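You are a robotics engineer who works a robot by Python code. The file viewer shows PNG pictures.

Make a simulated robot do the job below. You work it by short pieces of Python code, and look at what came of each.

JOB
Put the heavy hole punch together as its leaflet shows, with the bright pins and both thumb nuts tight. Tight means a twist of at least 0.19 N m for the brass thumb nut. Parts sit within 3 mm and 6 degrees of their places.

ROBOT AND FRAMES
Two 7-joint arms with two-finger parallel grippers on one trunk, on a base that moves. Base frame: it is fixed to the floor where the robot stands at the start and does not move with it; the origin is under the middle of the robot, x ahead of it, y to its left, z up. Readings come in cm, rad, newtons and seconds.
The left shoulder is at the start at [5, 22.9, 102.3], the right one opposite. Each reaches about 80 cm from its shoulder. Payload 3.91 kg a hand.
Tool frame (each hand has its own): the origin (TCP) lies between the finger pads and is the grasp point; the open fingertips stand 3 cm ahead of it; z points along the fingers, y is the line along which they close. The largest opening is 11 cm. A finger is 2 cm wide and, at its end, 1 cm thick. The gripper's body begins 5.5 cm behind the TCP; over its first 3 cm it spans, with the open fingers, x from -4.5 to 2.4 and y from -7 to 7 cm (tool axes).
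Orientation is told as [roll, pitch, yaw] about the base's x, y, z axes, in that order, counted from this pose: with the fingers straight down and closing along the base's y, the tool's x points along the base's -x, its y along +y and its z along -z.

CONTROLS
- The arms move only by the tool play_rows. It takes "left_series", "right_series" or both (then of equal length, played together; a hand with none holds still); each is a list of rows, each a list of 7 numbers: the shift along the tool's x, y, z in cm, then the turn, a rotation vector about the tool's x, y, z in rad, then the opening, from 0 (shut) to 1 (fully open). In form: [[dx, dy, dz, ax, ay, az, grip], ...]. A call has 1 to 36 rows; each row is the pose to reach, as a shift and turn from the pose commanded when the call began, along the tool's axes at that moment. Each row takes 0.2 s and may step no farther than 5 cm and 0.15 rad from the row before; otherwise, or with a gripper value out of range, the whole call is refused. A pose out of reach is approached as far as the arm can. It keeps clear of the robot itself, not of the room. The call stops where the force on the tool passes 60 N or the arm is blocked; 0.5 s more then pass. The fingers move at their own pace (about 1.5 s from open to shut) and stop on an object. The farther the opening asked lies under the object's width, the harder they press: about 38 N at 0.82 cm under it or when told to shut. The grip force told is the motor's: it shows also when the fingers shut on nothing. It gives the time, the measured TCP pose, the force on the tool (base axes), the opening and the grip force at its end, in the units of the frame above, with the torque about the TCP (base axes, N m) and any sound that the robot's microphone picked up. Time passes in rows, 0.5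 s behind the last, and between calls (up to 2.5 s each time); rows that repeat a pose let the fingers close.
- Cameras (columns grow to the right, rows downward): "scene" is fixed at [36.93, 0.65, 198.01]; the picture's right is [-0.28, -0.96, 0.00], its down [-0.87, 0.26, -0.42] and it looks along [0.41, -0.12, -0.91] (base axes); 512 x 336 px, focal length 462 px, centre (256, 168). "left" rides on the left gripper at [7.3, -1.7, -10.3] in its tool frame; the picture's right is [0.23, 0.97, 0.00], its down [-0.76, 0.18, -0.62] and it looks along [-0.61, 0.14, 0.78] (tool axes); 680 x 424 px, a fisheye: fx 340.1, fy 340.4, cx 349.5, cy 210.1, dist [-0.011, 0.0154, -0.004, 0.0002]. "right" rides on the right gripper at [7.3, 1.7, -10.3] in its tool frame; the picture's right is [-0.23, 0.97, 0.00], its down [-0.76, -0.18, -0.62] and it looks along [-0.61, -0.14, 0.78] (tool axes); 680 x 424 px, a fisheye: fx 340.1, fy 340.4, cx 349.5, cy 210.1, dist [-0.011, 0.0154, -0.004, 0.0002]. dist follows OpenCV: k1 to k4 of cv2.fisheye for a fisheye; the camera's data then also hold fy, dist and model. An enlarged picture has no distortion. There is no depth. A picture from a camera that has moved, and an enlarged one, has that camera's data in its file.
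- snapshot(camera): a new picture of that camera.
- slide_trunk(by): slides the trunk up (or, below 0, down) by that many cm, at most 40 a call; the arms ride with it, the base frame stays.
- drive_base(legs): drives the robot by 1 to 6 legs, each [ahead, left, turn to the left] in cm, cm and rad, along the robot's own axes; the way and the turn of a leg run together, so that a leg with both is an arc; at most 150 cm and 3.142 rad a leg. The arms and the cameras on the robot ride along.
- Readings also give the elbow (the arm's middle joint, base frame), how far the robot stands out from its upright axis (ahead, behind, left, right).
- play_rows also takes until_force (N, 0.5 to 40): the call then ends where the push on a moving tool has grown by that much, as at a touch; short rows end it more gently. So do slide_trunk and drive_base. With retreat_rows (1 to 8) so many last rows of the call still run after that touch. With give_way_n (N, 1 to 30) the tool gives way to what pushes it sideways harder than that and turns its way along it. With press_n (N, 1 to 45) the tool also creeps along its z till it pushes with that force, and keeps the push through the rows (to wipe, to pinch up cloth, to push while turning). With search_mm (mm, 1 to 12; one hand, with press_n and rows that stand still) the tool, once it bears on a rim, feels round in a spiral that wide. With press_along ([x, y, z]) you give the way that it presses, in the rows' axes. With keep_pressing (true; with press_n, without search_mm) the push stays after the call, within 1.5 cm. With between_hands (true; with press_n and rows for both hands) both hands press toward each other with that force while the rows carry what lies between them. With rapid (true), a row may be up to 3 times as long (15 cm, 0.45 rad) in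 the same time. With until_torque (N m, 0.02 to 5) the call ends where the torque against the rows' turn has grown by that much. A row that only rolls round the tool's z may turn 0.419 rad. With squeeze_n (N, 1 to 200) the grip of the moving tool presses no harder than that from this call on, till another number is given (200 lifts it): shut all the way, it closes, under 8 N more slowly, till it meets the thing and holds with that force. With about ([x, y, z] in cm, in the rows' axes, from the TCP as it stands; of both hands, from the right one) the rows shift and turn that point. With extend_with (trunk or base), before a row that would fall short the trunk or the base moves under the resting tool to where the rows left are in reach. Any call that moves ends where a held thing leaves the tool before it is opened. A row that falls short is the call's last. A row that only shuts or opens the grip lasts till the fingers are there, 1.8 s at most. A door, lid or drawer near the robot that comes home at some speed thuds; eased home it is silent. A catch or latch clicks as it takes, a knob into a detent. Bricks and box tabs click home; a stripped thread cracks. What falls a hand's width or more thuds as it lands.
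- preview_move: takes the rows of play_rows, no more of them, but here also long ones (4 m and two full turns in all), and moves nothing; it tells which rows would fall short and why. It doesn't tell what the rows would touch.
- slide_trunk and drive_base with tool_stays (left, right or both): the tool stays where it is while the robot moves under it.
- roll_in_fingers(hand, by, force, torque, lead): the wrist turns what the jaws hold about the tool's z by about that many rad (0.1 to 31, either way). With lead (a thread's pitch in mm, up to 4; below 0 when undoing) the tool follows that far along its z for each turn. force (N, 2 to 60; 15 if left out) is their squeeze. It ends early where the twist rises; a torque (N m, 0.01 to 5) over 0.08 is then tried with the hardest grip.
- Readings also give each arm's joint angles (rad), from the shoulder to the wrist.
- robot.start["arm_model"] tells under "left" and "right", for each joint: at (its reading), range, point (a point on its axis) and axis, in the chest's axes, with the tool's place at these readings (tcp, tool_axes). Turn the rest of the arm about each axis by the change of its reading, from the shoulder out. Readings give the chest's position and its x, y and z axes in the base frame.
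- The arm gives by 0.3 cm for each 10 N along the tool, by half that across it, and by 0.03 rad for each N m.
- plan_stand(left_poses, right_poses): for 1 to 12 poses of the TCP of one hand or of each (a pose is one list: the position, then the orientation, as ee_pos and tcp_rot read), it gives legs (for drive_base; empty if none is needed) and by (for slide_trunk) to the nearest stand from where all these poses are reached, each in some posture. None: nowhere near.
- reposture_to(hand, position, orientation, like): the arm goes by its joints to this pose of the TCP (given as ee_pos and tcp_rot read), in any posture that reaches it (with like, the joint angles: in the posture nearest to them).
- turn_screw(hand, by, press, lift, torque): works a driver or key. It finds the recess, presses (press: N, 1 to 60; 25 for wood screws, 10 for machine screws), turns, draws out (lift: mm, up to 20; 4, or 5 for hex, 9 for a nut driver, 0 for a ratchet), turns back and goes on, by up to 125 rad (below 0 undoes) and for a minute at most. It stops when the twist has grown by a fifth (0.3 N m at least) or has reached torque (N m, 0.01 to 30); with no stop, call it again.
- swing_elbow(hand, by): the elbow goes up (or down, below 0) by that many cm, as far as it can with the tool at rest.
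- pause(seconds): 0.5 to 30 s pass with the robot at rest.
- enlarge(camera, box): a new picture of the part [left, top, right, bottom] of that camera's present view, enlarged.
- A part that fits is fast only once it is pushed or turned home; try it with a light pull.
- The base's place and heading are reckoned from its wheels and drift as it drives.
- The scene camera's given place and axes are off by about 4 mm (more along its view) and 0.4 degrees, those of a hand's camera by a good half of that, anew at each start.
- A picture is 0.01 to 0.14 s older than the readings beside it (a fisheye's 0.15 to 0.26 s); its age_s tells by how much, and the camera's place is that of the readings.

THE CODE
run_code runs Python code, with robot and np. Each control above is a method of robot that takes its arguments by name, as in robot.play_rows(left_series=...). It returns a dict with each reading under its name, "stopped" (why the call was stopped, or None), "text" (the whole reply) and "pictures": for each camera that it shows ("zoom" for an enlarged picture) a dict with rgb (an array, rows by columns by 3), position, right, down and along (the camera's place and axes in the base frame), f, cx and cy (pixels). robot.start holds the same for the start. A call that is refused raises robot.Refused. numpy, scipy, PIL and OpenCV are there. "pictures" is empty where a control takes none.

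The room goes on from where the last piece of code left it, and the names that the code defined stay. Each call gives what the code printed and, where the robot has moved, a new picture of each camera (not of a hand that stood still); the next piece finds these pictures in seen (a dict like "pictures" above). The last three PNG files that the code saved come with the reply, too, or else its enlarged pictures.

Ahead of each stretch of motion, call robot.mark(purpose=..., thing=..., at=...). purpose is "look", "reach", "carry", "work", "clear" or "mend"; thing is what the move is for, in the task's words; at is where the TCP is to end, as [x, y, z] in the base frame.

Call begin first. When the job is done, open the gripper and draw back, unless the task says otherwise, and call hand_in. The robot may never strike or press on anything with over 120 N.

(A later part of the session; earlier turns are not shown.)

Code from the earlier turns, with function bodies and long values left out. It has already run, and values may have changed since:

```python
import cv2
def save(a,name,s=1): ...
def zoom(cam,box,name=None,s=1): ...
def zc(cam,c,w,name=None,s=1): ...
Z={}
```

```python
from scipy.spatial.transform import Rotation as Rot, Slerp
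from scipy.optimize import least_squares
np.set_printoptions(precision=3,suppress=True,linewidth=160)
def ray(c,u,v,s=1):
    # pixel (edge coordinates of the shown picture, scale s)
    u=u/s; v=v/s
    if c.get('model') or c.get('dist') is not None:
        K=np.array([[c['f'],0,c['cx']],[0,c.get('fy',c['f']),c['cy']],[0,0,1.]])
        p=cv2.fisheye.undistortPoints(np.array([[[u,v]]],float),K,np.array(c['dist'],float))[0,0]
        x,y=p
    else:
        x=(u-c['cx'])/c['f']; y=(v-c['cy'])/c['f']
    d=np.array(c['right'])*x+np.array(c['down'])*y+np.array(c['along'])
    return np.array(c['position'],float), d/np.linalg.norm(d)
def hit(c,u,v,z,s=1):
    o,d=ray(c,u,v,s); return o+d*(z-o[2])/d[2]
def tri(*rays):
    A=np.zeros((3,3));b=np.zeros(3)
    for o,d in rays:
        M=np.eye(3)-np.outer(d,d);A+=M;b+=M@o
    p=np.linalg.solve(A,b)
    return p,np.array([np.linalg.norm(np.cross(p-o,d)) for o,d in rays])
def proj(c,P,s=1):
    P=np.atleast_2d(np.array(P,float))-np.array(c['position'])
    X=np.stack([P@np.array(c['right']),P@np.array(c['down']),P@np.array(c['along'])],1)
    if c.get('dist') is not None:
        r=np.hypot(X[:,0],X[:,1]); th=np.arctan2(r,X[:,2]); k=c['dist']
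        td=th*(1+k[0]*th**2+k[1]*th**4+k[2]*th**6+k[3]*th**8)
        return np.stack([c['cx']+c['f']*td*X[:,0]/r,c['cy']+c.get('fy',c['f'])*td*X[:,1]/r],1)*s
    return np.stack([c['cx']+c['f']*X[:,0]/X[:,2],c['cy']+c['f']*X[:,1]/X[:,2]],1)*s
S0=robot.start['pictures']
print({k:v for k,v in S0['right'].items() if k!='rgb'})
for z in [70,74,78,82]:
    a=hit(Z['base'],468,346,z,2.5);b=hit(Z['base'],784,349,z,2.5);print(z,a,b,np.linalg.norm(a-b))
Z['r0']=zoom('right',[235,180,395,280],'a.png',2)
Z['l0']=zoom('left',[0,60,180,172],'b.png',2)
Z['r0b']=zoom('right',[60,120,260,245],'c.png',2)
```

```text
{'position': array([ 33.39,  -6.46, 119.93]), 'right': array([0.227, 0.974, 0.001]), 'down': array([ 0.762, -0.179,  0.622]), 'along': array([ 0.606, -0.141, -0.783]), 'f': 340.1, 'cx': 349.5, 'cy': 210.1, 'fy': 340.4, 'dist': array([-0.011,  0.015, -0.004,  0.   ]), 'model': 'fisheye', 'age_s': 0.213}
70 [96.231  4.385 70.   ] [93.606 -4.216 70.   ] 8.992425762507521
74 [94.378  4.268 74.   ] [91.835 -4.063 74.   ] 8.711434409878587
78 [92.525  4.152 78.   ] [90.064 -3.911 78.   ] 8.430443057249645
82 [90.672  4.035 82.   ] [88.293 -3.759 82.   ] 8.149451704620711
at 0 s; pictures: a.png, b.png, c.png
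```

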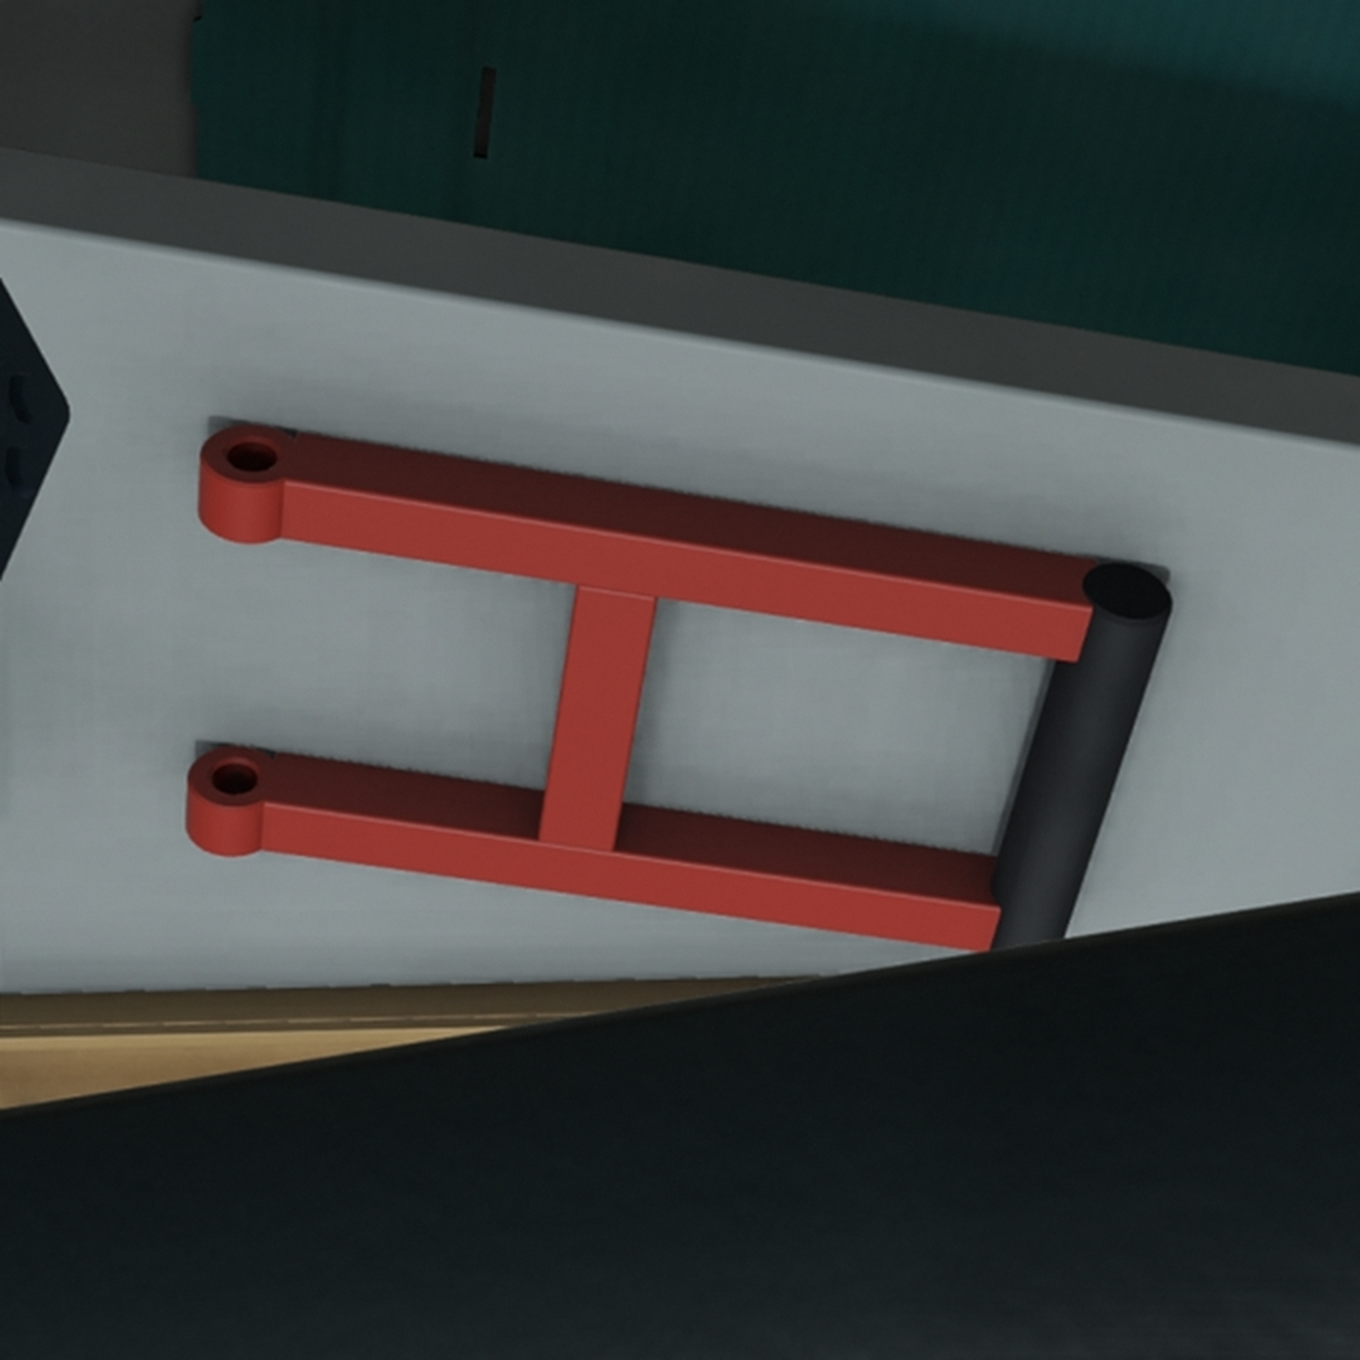

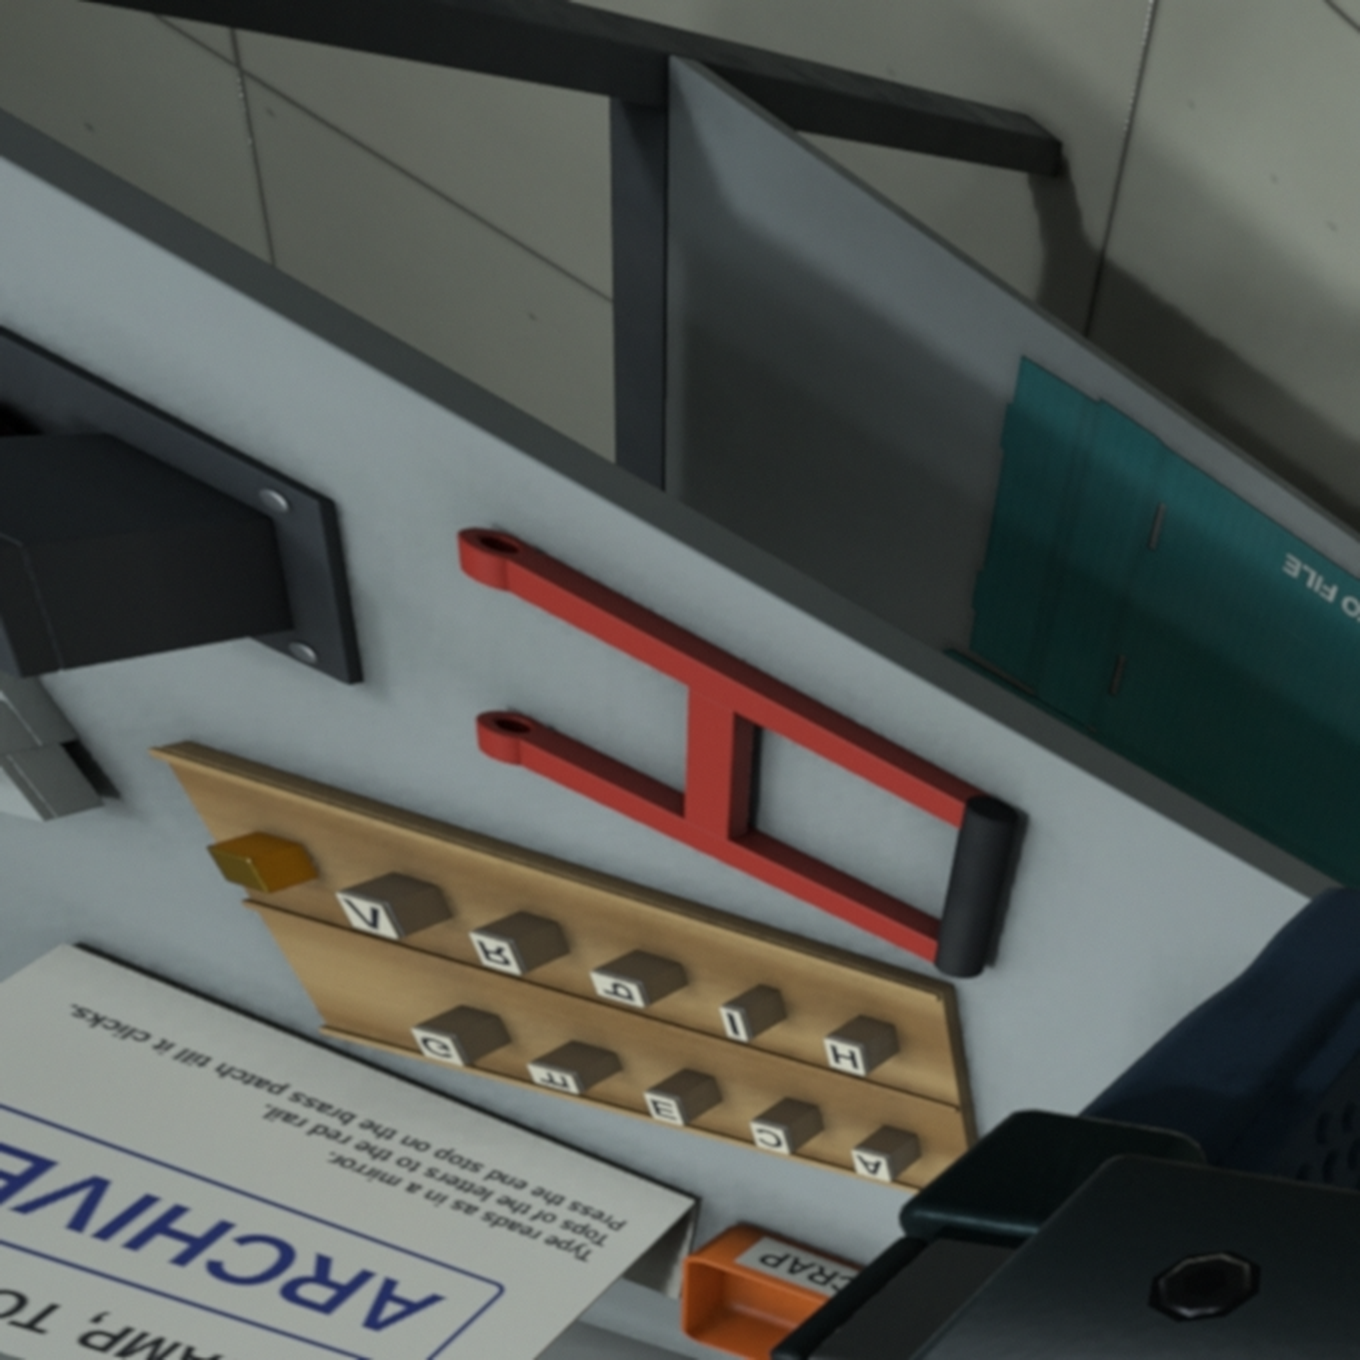

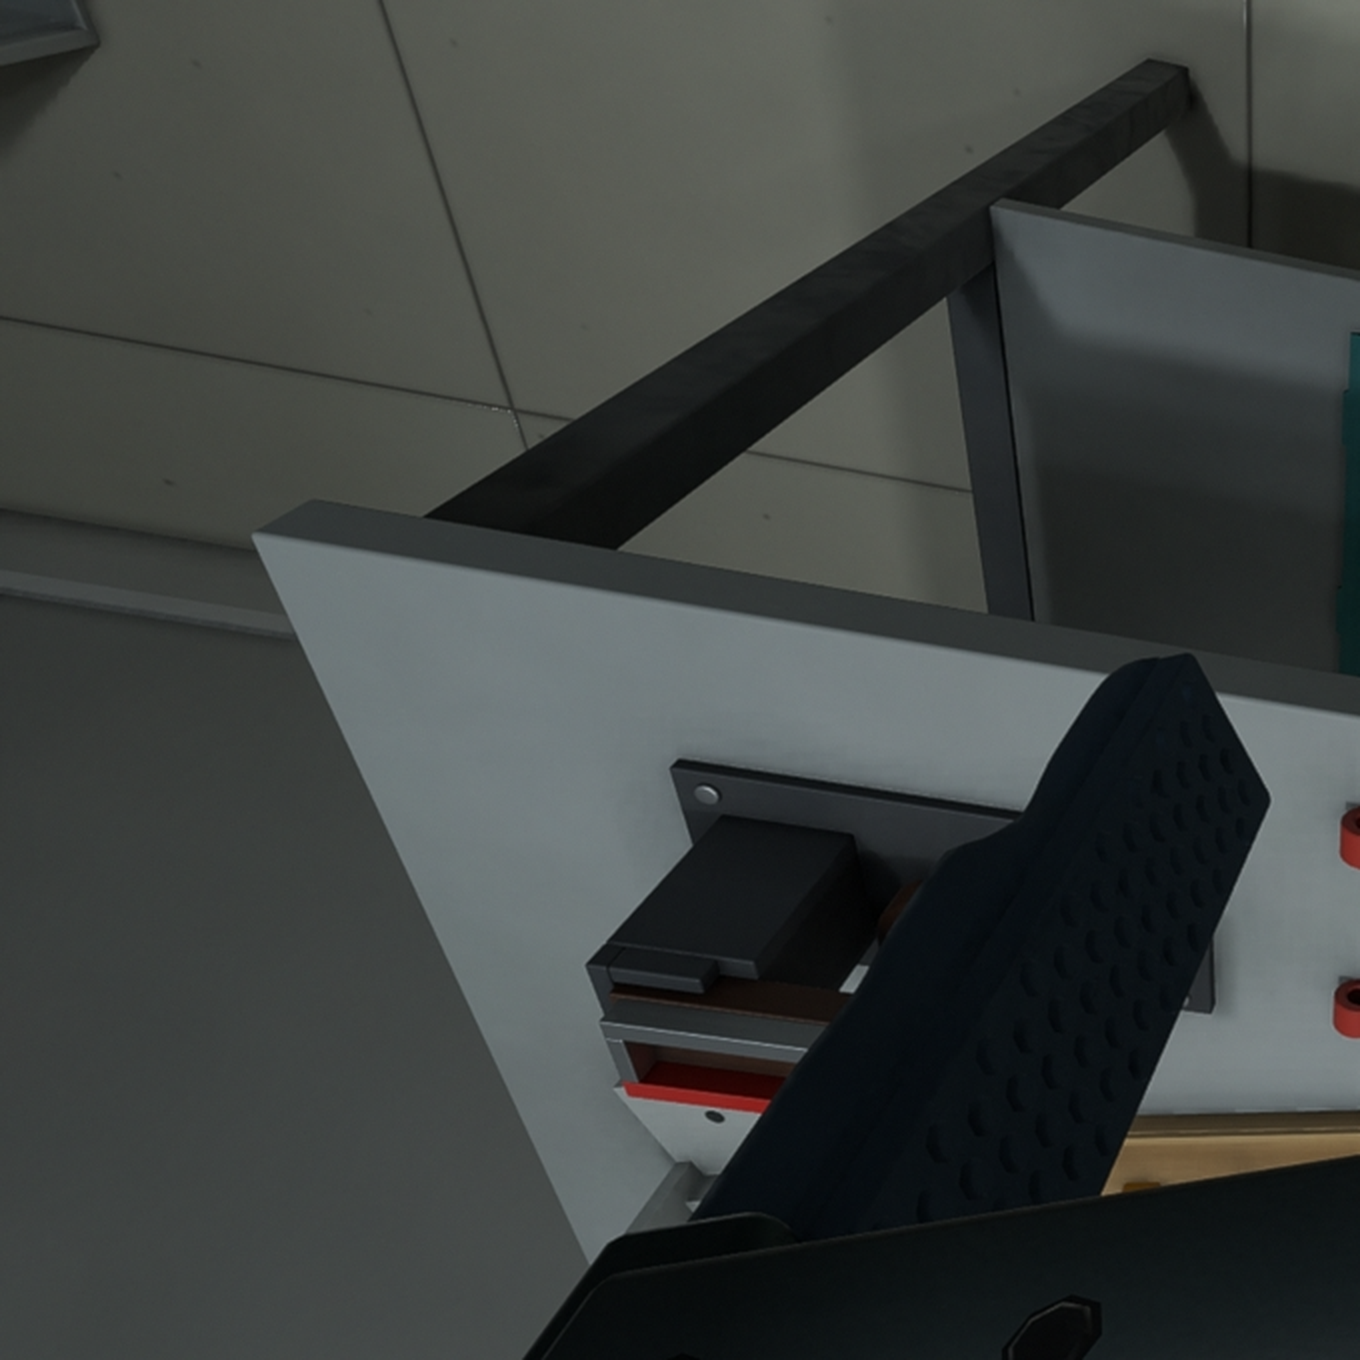

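```python
print({k:v for k,v in Z['r0'].items() if k!='rgb'})
for nm,(s,r,l) in {'eye near':((1074,761),(252,457),(498,544)),'eye far':((1113,309),(234,778),(512,724))}.items():
    print(nm,tri(ray(Z['lever'],*s,2.5),ray(Z['r0'],*r,2),ray(Z['l0'],*l,2)), tri(ray(Z['r0'],*r,2),ray(Z['l0'],*l,2)))
for nm,(s,r,l) in {'cb near hinge':((737,620),(578,586),(689,684)),'cb near handle':((653,607),(657,597),(734,712)),'cb far handle':((695,238),(615,851),(730,841)),'cb far hinge':((778,251),(539,842),(685,819))}.items():
    print(nm,tri(ray(Z['lever'],*s,2.5),ray(Z['r0'],*r,2),ray(Z['l0'],*l,2)), tri(ray(Z['r0'],*r,2),ray(Z['l0'],*l,2)))
print(tri(ray(Z['table'],1230,766,2.5),ray(Z['r0b'],252,535,2)))
for z in [83,84,84.5,85]:
    a=hit(Z['base'],468,346,z,2.5);b=hit(Z['base'],784,349,z,2.5);print(z,a,b,np.linalg.norm(a-b))
```

```text
{'position': array([ 33.39,  -6.46, 119.93]), 'right': array([0.227, 0.974, 0.001]), 'down': array([ 0.762, -0.179,  0.622]), 'along': array([ 0.606, -0.141, -0.783]), 'f': 1381.2, 'cx': 491.0, 'cy': 253.8, 'age_s': 0.213}
eye near (array([ 59.722, -25.575,  81.02 ]), array([0.925, 0.348, 0.598])) (array([ 59.169, -25.613,  81.227]), array([0.111, 0.111]))
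eye far (array([ 67.182, -29.109,  80.827]), array([0.945, 0.324, 0.637])) (array([ 66.49 , -29.028,  81.16 ]), array([0.096, 0.096]))
cb near hinge (array([ 63.622, -20.83 ,  81.267]), array([0.948, 0.269, 0.703])) (array([ 62.91 , -20.776,  81.663]), array([0.159, 0.159]))
cb near handle (array([ 64.303, -19.533,  81.249]), array([0.912, 0.307, 0.624])) (array([ 63.644, -19.534,  81.594]), array([0.073, 0.073]))
cb far handle (array([ 70.527, -22.402,  81.1  ]), array([0.86 , 0.252, 0.623])) (array([ 69.784, -22.319,  81.51 ]), array([0.08, 0.08]))
cb far hinge (array([ 69.818, -23.716,  81.222]), array([0.892, 0.265, 0.643])) (array([ 69.074, -23.631,  81.621]), array([0.1, 0.1]))
(array([ 43.114, -53.247,  80.497]), array([0.558, 0.558]))
83 [90.209  4.006 83.   ] [87.85  -3.721 83.   ] 8.079203866463484
84 [89.746  3.976 84.   ] [87.407 -3.683 84.   ] 8.008956028306248
84.5 [89.514  3.962 84.5  ] [87.186 -3.664 84.5  ] 7.973832109227632
85 [89.283  3.947 85.   ] [86.964 -3.645 85.   ] 7.938708190149011
at 0 s; pictures: none, as the robot has not moved
```

```python
T=80.2
def P(k,u,v,z): return hit(Z[k],u,v,z,2.5)
fl=P('table',30,583,T);fr=P('table',1230,766,T);br=P('table',1214,152,T)
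print(fl,fr,br,np.linalg.norm(fl-fr),np.linalg.norm(fr-br),np.degrees(np.arctan2(*(br-fr)[1::-1])),np.degrees(np.arctan2(*(fl-fr)[1::-1]))-90)
print('lever cb', P('lever',737,620,81.6),P('lever',695,238,81.6))
pts={'pin1':('tray1',386,124,85.5),'pin2':('tray1',643,168,85.5),'pinR':('tray1',901,211,85.5),'spr1':('tray1',447,437,80.8),'spr2':('tray1',605,416,80.8),
'rodA':('tray1',390,514,81.2),'rodB':('tray2',322,646,81.2),'die1':('tray2',712,345,81.8),'die2':('tray2',591,519,81.8),'nut1':('tray3',463,446,82.2),'nut2':('tray3',922,322,82.2),
'bBL':('base',374,64,83),'bBR':('base',910,69,83),'bFR':('base',887,762,83),'bFL':('base',317,757,83),'holeL':('base',468,346,83),'holeR':('base',784,349,83),'studL':('base',535,147,83),'studR':('base',737,149,83),
'hA':('head',508,581,81.4),'hB':('head',785,537,81.4),'hpA':('head',363,278,82.2),'hpB':('head',787,213,82.2),'drK':('drawer',626,690,82),'drE':('drawer',678,97,81.5)}
for k,v in pts.items(): print(k,P(*v))
def topview(c,z,x0,x1,y0,y1,ppc,yaw=0,org=(0,0)):
    xs=np.arange(x1,x0,-1/ppc);ys=np.arange(y1,y0,-1/ppc)
    Y,X=np.meshgrid(ys,xs)
    cs,sn=np.cos(yaw),np.sin(yaw)
    W=np.stack([org[0]+cs*X-sn*Y,org[1]+sn*X+cs*Y,np.full_like(X,z)],-1).reshape(-1,3)
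    uv=proj(c,W).reshape(X.shape+(2,)).astype(np.float32)-0.5
    return cv2.remap(c['rgb'],uv[...,0],uv[...,1],cv2.INTER_CUBIC)
tv=topview(Z['table'],T,20,140,-90,50,9)
for x in range(20,141,10):
    cv2.line(tv,(0,int((140-x)*9)),(15,int((140-x)*9)),(255,255,0));cv2.putText(tv,str(x),(16,int((140-x)*9)),0,0.4,(255,255,0))
for y in range(-90,51,10):
    cv2.line(tv,(int((50-y)*9),0),(int((50-y)*9),15),(255,255,0));cv2.putText(tv,str(y),(int((50-y)*9),28),0,0.4,(255,255,0))
save(tv,'a.png')
save(S0['scene']['rgb'],'b.png',2.5)
```

```text
[85.194 35.195 80.2  ] [ 43.672 -53.24   80.2  ] [ 96.139 -77.985  80.2  ] 97.69809934796007 58.0104712663172 -25.249840868645876 -25.150949923422488
lever cb [ 64.391 -20.33   81.6  ] [ 71.122 -21.854  81.6  ]
pin1 [112.518  15.491  85.5  ]
pin2 [110.195  11.01   85.5  ]
pinR [107.903   6.535  85.5  ]
spr1 [108.387  16.186  80.8  ]
spr2 [107.984  13.181  80.8  ]
rodA [106.793  17.47   81.2  ]
rodB [94.449 23.62  81.2  ]
die1 [98.127 15.606 81.8  ]
die2 [95.27  18.373 81.8  ]
nut1 [86.772 26.057 82.2  ]
nut2 [86.787 17.87  82.2  ]
bBL [98.792  4.574 83.   ]
bBR [94.68  -8.889 83.   ]
bFR [76.405 -3.394 83.   ]
bFL [80.486 10.027 83.   ]
holeL [90.209  4.006 83.   ]
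holeR [87.85  -3.721 83.   ]
studL [95.238  1.072 83.   ]
studR [93.698 -3.961 83.   ]
hA [ 68.504 -50.173  81.4  ]
hB [ 67.875 -55.316  81.4  ]
hpA [ 74.464 -49.721  82.2  ]
hpB [ 73.472 -57.69   82.2  ]
drK [ 81.249 -63.649  82.   ]
drE [ 93.241 -70.669  81.5  ]
at 0 s; pictures: a.png, b.png
```

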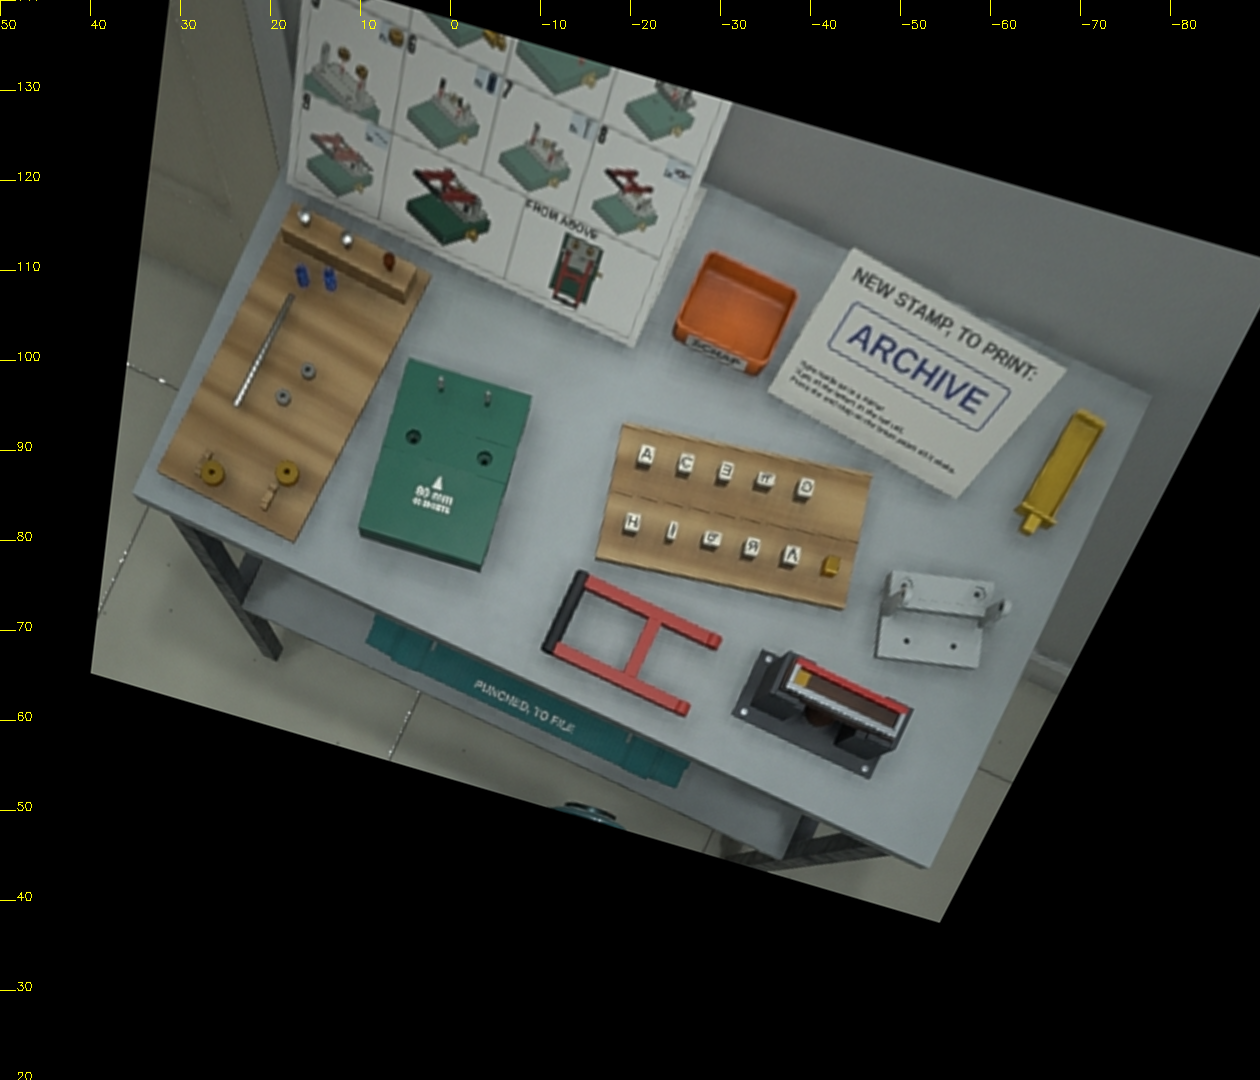

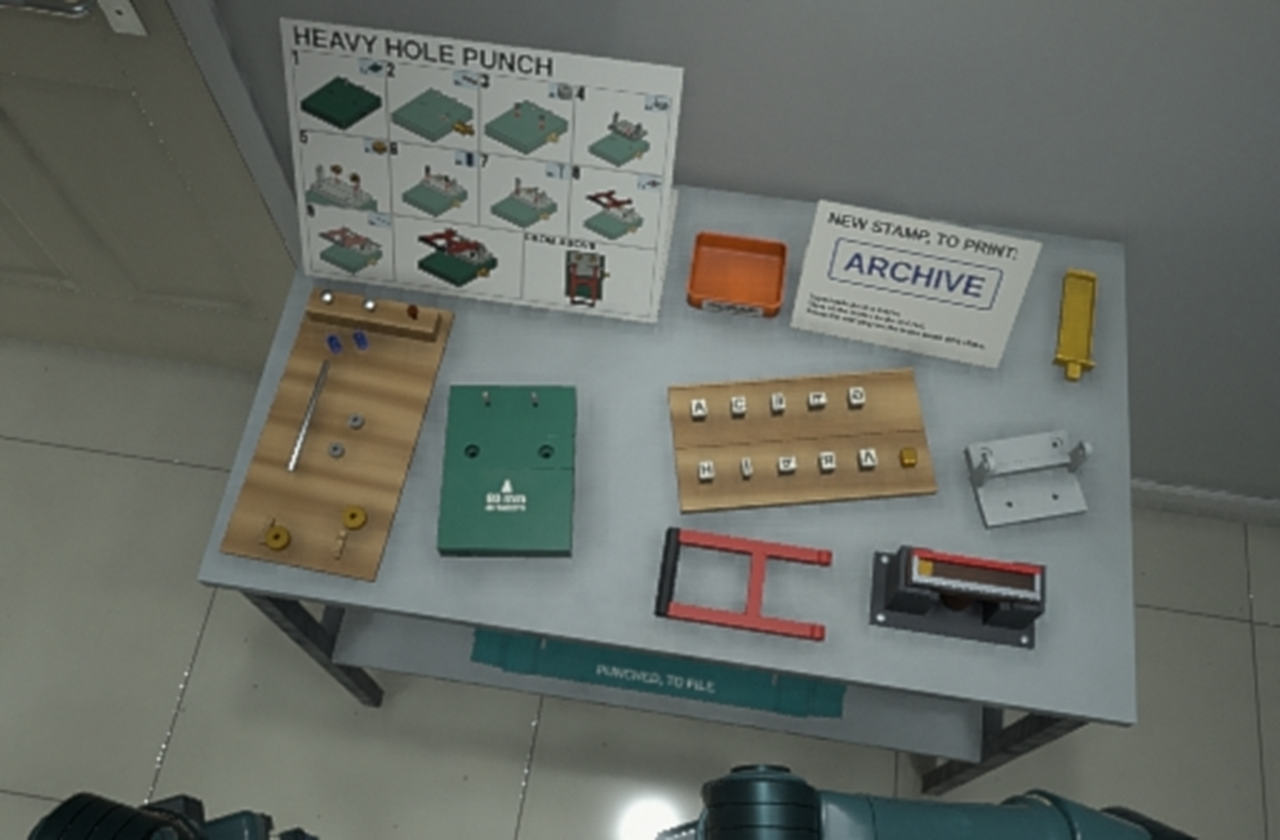

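```python
TH=np.radians(-25.2); eu=np.array([np.cos(TH),np.sin(TH),0]); ev=np.array([-np.sin(TH),np.cos(TH),0])
def uv(p): return np.array([p[0]*eu[0]+p[1]*eu[1],p[0]*ev[0]+p[1]*ev[1]])
def W(u,v,z=0): return u*eu+v*ev+np.array([0,0,z])
for nm,kw in {'pin':dict(left_poses=[[111.2,15.3,88,0,0,-0.44]]),'drawer':dict(right_poses=[[80.3,-63.5,84,0,0,-0.52]]),'drawerbody':dict(right_poses=[[84,-65.6,84,0,0,-0.52]]),
  'far':dict(left_poses=[list(W(105,30,84))+[0,0,-0.44]]),'far2':dict(left_poses=[list(W(112,30,84))+[0,0,-0.44]]),'far3':dict(left_poses=[list(W(100,30,84))+[0,0,-0.44]]),
  'both':dict(left_poses=[[111.2,15.3,88,0,0,-0.44],[86,26,84,0,0,-0.44],[87,-3.7,90,0,0,-0.3]],right_poses=[[67,-21,84,0,0,1.1],[84,-18,84,0,0,1.27],[90,-1,87,0,0,1.27]])}.items():
    try:
        r=robot.plan_stand(**kw); print(nm,r['text'],{k:v for k,v in r.items() if k not in('text','pictures')})
    except Exception as e: print(nm,e)
# shelf and legs
print('shelf corner',tri(ray(Z['table'],1031,813,2.5),ray(Z['r0b'],992,207,2),ray(Z['l0'],670,58,2)))
p=tri(ray(Z['r0b'],992,207,2),ray(Z['l0'],670,58,2));print(p,uv(p[0]))
print('leg foot',uv(hit(Z['r0b'],1188,68,0,2)), 'table corner',uv(hit(Z['r0b'],252,535,T,2)))
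```

```text
pin legs: [[45.0, 22.5, 0.0], [0.0, 0.0, -1.047]]
by: 0.0 {'stopped': None, 'legs': [[45.0, 22.5, 0.0], [0.0, 0.0, -1.047]], 'by': 0.0}
drawer legs: [[22.5, -22.5, 0.0], [0.0, 0.0, 0.524]]
by: 0.0 {'stopped': None, 'legs': [[22.5, -22.5, 0.0], [0.0, 0.0, 0.524]], 'by': 0.0}
drawerbody legs: [[22.5, -22.5, 0.0], [0.0, 0.0, 0.524]]
by: 0.0 {'stopped': None, 'legs': [[22.5, -22.5, 0.0], [0.0, 0.0, 0.524]], 'by': 0.0}
far legs: [[37.5, 7.5, 0.0], [0.0, 0.0, -1.571]]
by: 0.0 {'stopped': None, 'legs': [[37.5, 7.5, 0.0], [0.0, 0.0, -1.571]], 'by': 0.0}
far2 legs: None
by: None {'stopped': None, 'legs': None, 'by': None}
far3 legs: [[37.5, 7.5, 0.0], [0.0, 0.0, -1.571]]
by: 0.0 {'stopped': None, 'legs': [[37.5, 7.5, 0.0], [0.0, 0.0, -1.571]], 'by': 0.0}
both legs: [[45.0, 22.5, 0.0], [0.0, 0.0, -0.524]]
by: 0.0 {'stopped': None, 'legs': [[45.0, 22.5, 0.0], [0.0, 0.0, -0.524]], 'by': 0.0}
shelf corner (array([ 46.354, -50.649,  37.382]), array([1.28 , 0.6  , 0.727]))
(array([ 45.8  , -51.286,  36.605]), array([0.145, 0.145])) [ 63.278 -26.905]
leg foot [ 63.831 -27.483] table corner [ 61.481 -30.49 ]
at 0 s; pictures: scene
```

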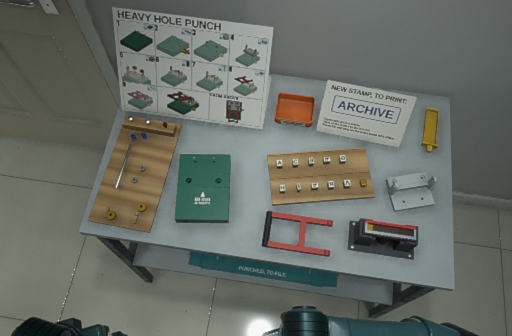

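```python
AM=robot.start['arm_model']
R0=np.diag([-1.,1,-1])
def Rrpy(rpy): return Rot.from_euler('xyz',rpy).as_matrix()@R0
def rpy_of(R): return Rot.from_matrix(R@R0.T).as_euler('xyz')
def Rz(a): return Rot.from_rotvec([0,0,a]).as_matrix()
def Ry(a): return Rot.from_rotvec([0,a,0]).as_matrix()
def Rx(a): return Rot.from_rotvec([a,0,0]).as_matrix()
def rodr(k,a):
    K=np.array([[0,-k[2],k[1]],[k[2],0,-k[0]],[-k[1],k[0],0]]); return np.eye(3)+np.sin(a)*K+(1-np.cos(a))*K@K
_A={h:dict(at=np.array(m['at']),pt=np.array(m['point']),ax=np.array(m['axis'])/np.linalg.norm(m['axis'],axis=1)[:,None],tcp=np.array(m['tcp']),R=Rot.from_matrix(np.array(m['tool_axes']).T).as_matrix(),rg=np.array(m['range'])) for h,m in AM.items()}
def fk(h,q,full=False):
    m=_A[h];R=np.eye(3);t=np.zeros(3);ps=[];ax=[]
    for i in range(7):
        ps.append(R@m['pt'][i]+t);ax.append(R@m['ax'][i])
        Ri=rodr(m['ax'][i],q[i]-m['at'][i]); t=t+R@(m['pt'][i]-Ri@m['pt'][i]); R=R@Ri
    p=R@m['tcp']+t; Rt=R@m['R']
    return (p,Rt,np.array(ps),np.array(ax)) if full else (p,Rt)
def ik(h,p,R,q0,it=60,marg=0.03,center=0.0):
    q=np.array(q0,float).copy();rg=_A[h]['rg'];lo=rg[:,0]+marg;hi=rg[:,1]-marg;mid=rg.mean(1);hw=(rg[:,1]-rg[:,0])/2
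    q=np.clip(q,lo,hi)
    for k in range(it):
        pc,Rc,ps,ax=fk(h,q,True)
        e=np.r_[(p-pc)/25,Rot.from_matrix(R@Rc.T).as_rotvec()]
        if np.linalg.norm(e)<2e-4 and (center==0 or k>it//2): break
        J=np.vstack([np.cross(ax,pc-ps).T/25,ax.T]); free=np.ones(7)
        for _ in range(3):
            Jf=J*free; Ji=Jf.T@np.linalg.inv(Jf@Jf.T+1e-3*np.eye(6)); dq=Ji@e
            if center and k<it//2: dq=dq+free*((np.eye(7)-Ji@Jf)@(-center*((q-mid)/hw)**5*free))
            bad=((q<=lo+1e-6)&(dq<0))|((q>=hi-1e-6)&(dq>0))
            if not bad.any(): break
            free[bad]=0
        n=np.abs(dq).max()
        if n>0.3: dq*=0.3/n
        q=np.clip(q+dq,lo,hi)
    pc,Rc=fk(h,q)
    return q,np.linalg.norm(p-pc),np.linalg.norm(Rot.from_matrix(R@Rc.T).as_rotvec())
for u in [84,88,90,92,94,96,98,100,104]:
  out=[]
  for v in [10,15,20,25]:
    r=robot.plan_stand(left_poses=[list(W(u,v+22,84))+[0,0,-0.44]],right_poses=[list(W(u,v-22,84))+[0,0,-0.44]])
    L=r['legs']
    out.append(None if L is None else (np.round(uv(L[0]),1).tolist(),L[-1][2],r['by']))
  print(u,out)
```

```text
84 [([30.3, 6.0], -0.524, 0.0), ([30.7, 22.8], -0.524, 0.0), ([30.7, 22.8], -0.524, 0.0), ([30.7, 22.8], -0.524, 0.0)]
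88 [([30.3, 6.0], -0.262, 0.0), ([30.3, 6.0], -0.262, 0.0), ([30.7, 22.8], -0.262, 0.0), ([30.7, 22.8], -0.262, 0.0)]
90 [([30.3, 6.0], -0.524, 0.0), ([30.7, 22.8], -0.524, 0.0), ([30.7, 22.8], -0.524, 0.0), ([30.7, 22.8], -0.524, 0.0)]
92 [None, None, None, None]
94 [None, None, None, None]
96 [None, None, None, None]
98 [None, None, None, None]
100 [None, None, None, None]
104 [None, None, None, None]
at 0 s; pictures: scene
```

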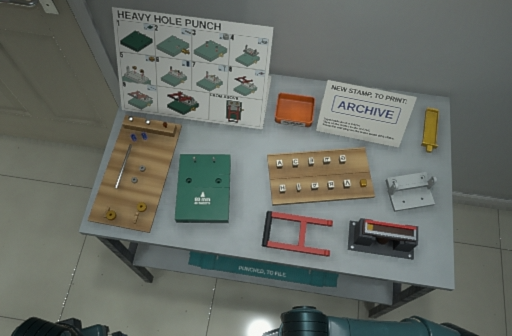

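```python
Z['gap']=zoom('scene',[218,152,303,208],'a.png',2.5)
Z['baseB']=zoom('scene',[162,145,247,201],'b.png',2.5)
Z['baseF']=zoom('scene',[162,180,247,236],'c.png',2.5)
```

```text
at 0 s; pictures: a.png, b.png, c.png
```

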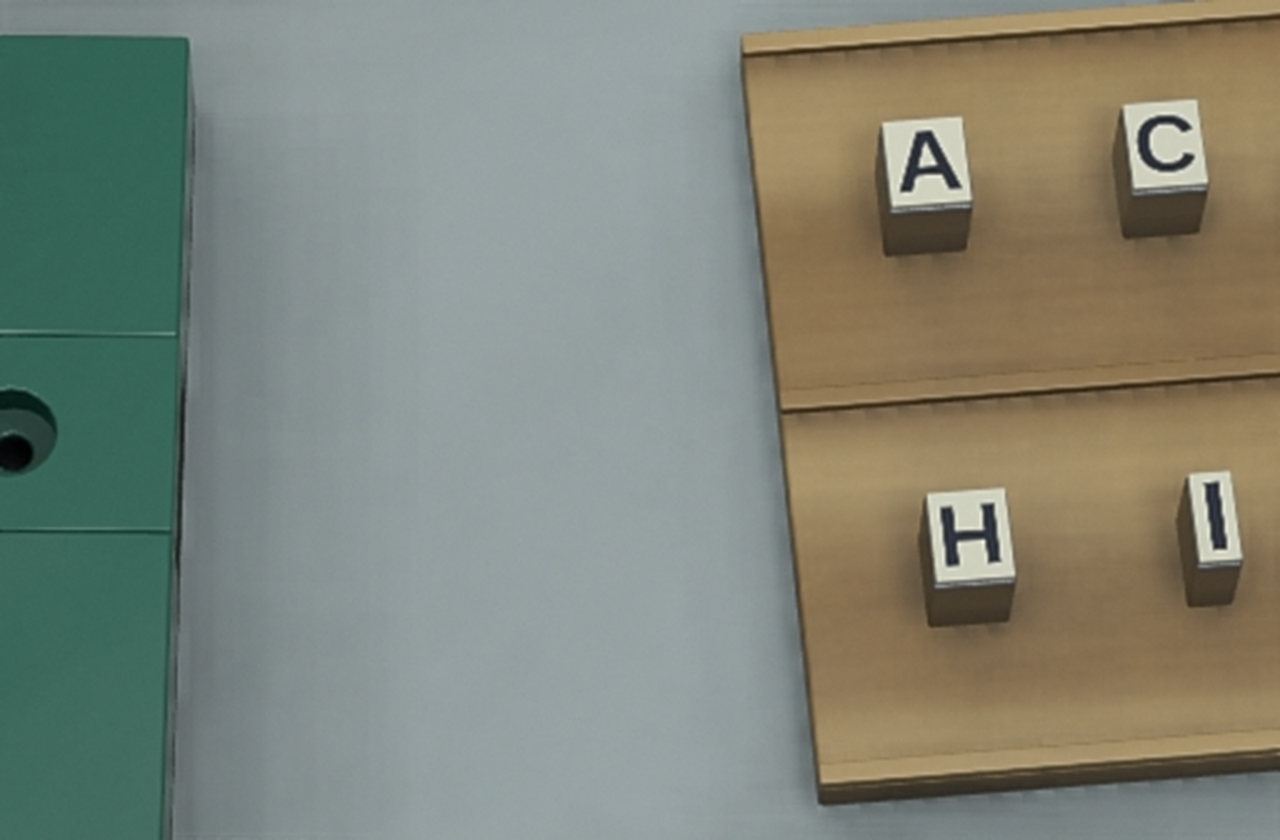

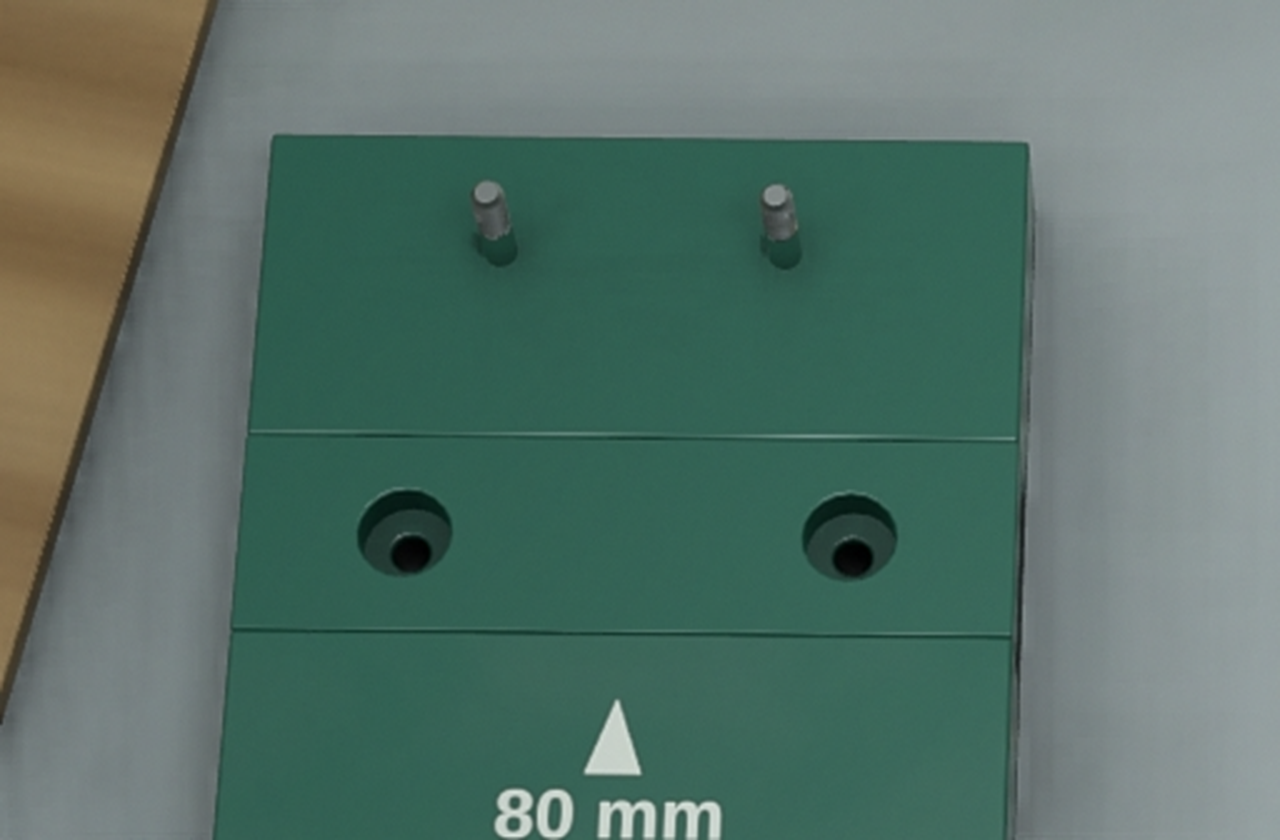

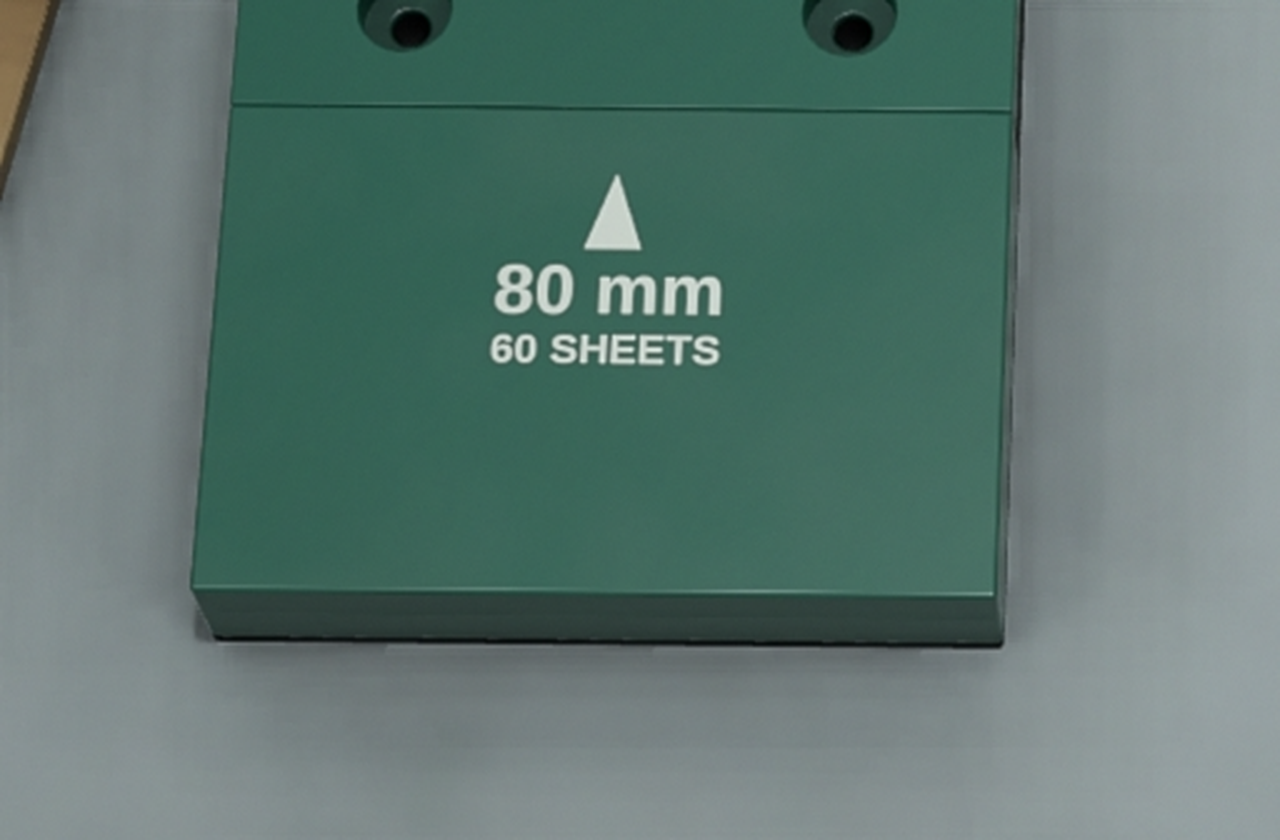

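```python
def height(c,bot,top,zb,s=2.5):
    p=hit(c,*bot,zb,s); q,e=tri((p,np.array([0,0,1.])),ray(c,*top,s)); return q[2]-zb,e[0]
T=80.6
print('base h',height(Z['baseF'],(217,641),(192,588),T),height(Z['baseF'],(1002,647),(994,595),T),'mat',height(Z['baseF'],(1002,647),(1002,642),T))
BT=T+3.0
hL=P('baseB',405,532,BT);hR=P('baseB',850,536,BT);O=(hL+hR)/2;ey=(hL-hR)/np.linalg.norm(hL-hR);ex=np.cross(ey,[0,0,1])
print(np.linalg.norm(hL-hR),O,np.degrees(np.arctan2(ex[1],ex[0])))
def pf(p): return np.array([(p-O)@ex,(p-O)@ey,p[2]-T])
for n,a in {'BL':('baseB',273,135,BT),'BR':('baseB',1028,143,BT),'FL':('baseF',192,588,BT),'FR':('baseF',994,595,BT),'s1':('baseB',1016,439,BT),'s2':('baseB',1011,635,BT),'stL':('baseB',501,251,BT),'stR':('baseB',785,254,BT),'pk':('baseB',357,532,BT),'pk2':('baseB',453,532,BT),
 'Hb1':('gap',929,627,T+.6),'Hb2':('gap',1008,621,T+.6),'Ht':('gap',927,493,T+3),'Ht2':('gap',1004,488,T+3),'Ab':('gap',885,255,T+.6),'bd1':('gap',820,804,T),'bd2':('gap',742,70,T),'rib':('gap',782,409,T+.9)}.items(): print(n,pf(P(*a)))
print('stud h',height(Z['baseB'],(501,251),(487,192),BT))
print('board',height(Z['gap'],(820,804),(821,785),T),'letter',height(Z['gap'],(929,627),(936,582),T+.6))
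print('drawer flange h',height(Z['drawer'],(492,657),(526,606),T),height(Z['drawer'],(720,704),(757,655),T),'knob',height(Z['drawer'],(568,755),(589,722),T))
a=P('drawer',526,603,T+2.2);b=P('drawer',757,652,T+2.2);c=(a+b)/2;dy=(a-b)/np.linalg.norm(a-b);dx=np.cross(dy,[0,0,1]);print('flange w',np.linalg.norm(a-b),c,np.degrees(np.arctan2(dx[1],dx[0])))
for n,q in {'n1':(604,80,T+1.2),'n2':(753,111,T+1.2),'c1':(585,96,T+1.4),'c2':(769,135,T+1.4),'e1':(537,602,T+1.4),'e2':(729,640,T+1.4),'k1':(589,722,T+1.6),'k2':(661,737,T+1.6),'k3':(595,646,T+1.6),'fb':(492,657,T),'fb2':(720,704,T)}.items():
    p=P('drawer',*q)-c;print(n,p@dx,p@dy)
print('head flange',height(Z['head'],(364,731),(380,711),T),'upright',height(Z['head'],(313,486),(373,341),T+1))
a=P('head',380,711,T+1);b=P('head',977,614,T+1);hy=(b-a)/np.linalg.norm(a-b);hx=np.cross(hy,[0,0,1]);c=(a+b)/2;print(np.linalg.norm(a-b),c,np.degrees(np.arctan2(hx[1],hx[0])))
for n,q in {'hA':(508,581,T+1),'hB':(785,537,T+1),'pA':(364,278,T+2),'pB':(787,213,T+2),'f1':(259,225,T+2),'f2':(848,133,T+2),'u1':(313,486,T+1),'u2':(350,481,T+1),'u3':(868,396,T+1),'u4':(902,393,T+1),'st':(853,355,T+1),'st2':(876,325,T+2),'e1':(373,341,T+5.4),'e2':(945,253,T+5.4)}.items():
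    p=P('head',*q)-c;print(n,p@hx,p@hy)
a=P('lever',1074,761,T+.8);dx=P('lever',1085,223,T+1.6)-P('lever',263,100,T+1.6);dx/=np.linalg.norm(dx);dy=np.cross([0,0,1],dx);print(np.degrees(np.arctan2(dx[1],dx[0])))
for n,q in {'e2':(1113,309,T+.8),'a':(1085,223,T+1.6),'b':(1081,293,T+1.6),'c':(1045,669,T+1.6),'d':(1039,743,T+1.6),'cb1':(778,251,T+1.6),'cb2':(695,238,T+1.6),'h':(148,618,T+.8),'h1':(1088,309,T+.8),'h2':(1139,310,T+.8)}.items():
    p=P('lever',*q)-a;print(n,p@dx,p@dy)
print('stamp holder h',height(Z['mid'],(952,808),(1000,755),T+.4))
```

```text
base h (np.float64(2.877224130647207), np.float64(0.008503268809069701)) (np.float64(2.8457781210681077), np.float64(0.006964069527800689)) mat (np.float64(0.27150870638945435), np.float64(0.00737437326904112))
8.023262048291231 [88.78   0.145 83.6  ] -16.946656643205078
BL [7.987 7.029 3.   ]
BR [ 7.958 -6.954  3.   ]
FL [-11.022   6.92    3.   ]
FR [-11.013  -6.997   3.   ]
s1 [ 1.947 -6.937  3.   ]
s2 [-1.903 -6.979  3.   ]
stL [5.643 2.651 3.   ]
stR [ 5.633 -2.568  3.   ]
pk [-0.008  4.877  3.   ]
pk2 [0.008 3.147 3.   ]
Hb1 [ -2.672 -20.647   0.6  ]
Hb2 [ -2.54  -22.084   0.6  ]
Ht [ -1.051 -20.519   3.   ]
Ht2 [ -0.94  -21.902   3.   ]
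Ab [  4.774 -19.918   0.6  ]
bd1 [ -5.886 -18.67    0.   ]
bd2 [  8.895 -17.272   0.   ]
rib [  1.493 -17.983   0.9  ]
stud h (np.float64(2.4165552172604094), np.float64(0.018090806431595184))
board (np.float64(0.9665521914080131), np.float64(0.0067251358993849035)) letter (np.float64(2.1593010186143573), np.float64(0.012273049564751894))
drawer flange h (np.float64(2.0381689823183677), np.float64(0.008914599786477894)) (np.float64(1.9907253541195615), np.float64(0.0030142636912425026)) knob (np.float64(1.310719590991397), np.float64(0.022957053075776834))
flange w 4.313036874341991 [ 82.076 -64.06   82.8  ] -30.410704075371086
n1 12.800369506149389 1.488799367715914
n2 12.786835915298262 -1.4244996101141607
c1 12.190130953149334 1.8731430119963337
c2 12.158034508784775 -1.7145002498603668
e1 0.5701919443591397 1.7418471229548236
e2 0.6290657340924372 -1.8649057923166532
k1 -1.897549054572169 0.6088547899360629
k2 -1.8893453026027947 -0.7325790036660437
k3 -0.23959901741357245 0.6437323657833645
fb 0.02889136674218743 2.0908736952140416
fb2 0.06299726573745659 -2.230798355369094
head flange (np.float64(1.0506787960098478), np.float64(4.279589857807382e-05)) upright (np.float64(5.869213598473493), np.float64(0.2948880239093583))
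11.085296506711305 [ 66.157 -52.384  81.6  ] 173.16952318911677
hA -2.0031143754280305 -2.554097964902552
hB -1.9903823280344777 2.6183618398271804
pA -7.778463211603512 -3.770954553476999
pB -7.744225806386807 4.21378893534433
f1 -9.111665811116048 -5.351579259149978
f2 -9.10076923318161 5.825524119995511
u1 -4.353960921680424 -5.478566996630103
u2 -4.33671518268923 -4.791153031380011
u3 -4.3766658976646955 4.975147238259714
u4 -4.330655987798744 5.60361286919923
st -5.197330104210133 4.965422872787242
st2 -5.3452505570126165 5.099763159070163
e1 -5.319778004446477 -5.303841192132766
e2 -5.269895951287796 5.146790894745061
-115.39836952055069
e2 -0.06949447641238764 8.144579254528312
a -0.7867596059408197 9.361889367324485
b -0.7377396007628967 8.070552691958868
c -0.7263372008944994 1.2888921515362326
d -0.7059564663532671 -0.0055243060215362655
cb1 -6.051117471974209 8.005823198910852
cb2 -7.5147776053551665 8.01534206033302
h -15.99243858327292 -0.006497297756978132
h1 -0.5034154297393285 8.075751747689527
h2 0.3834101389845721 8.19785397956483
stamp holder h (np.float64(7.286242027004889), np.float64(0.1530801361584278))
at 0 s; pictures: none, as the robot has not moved
```

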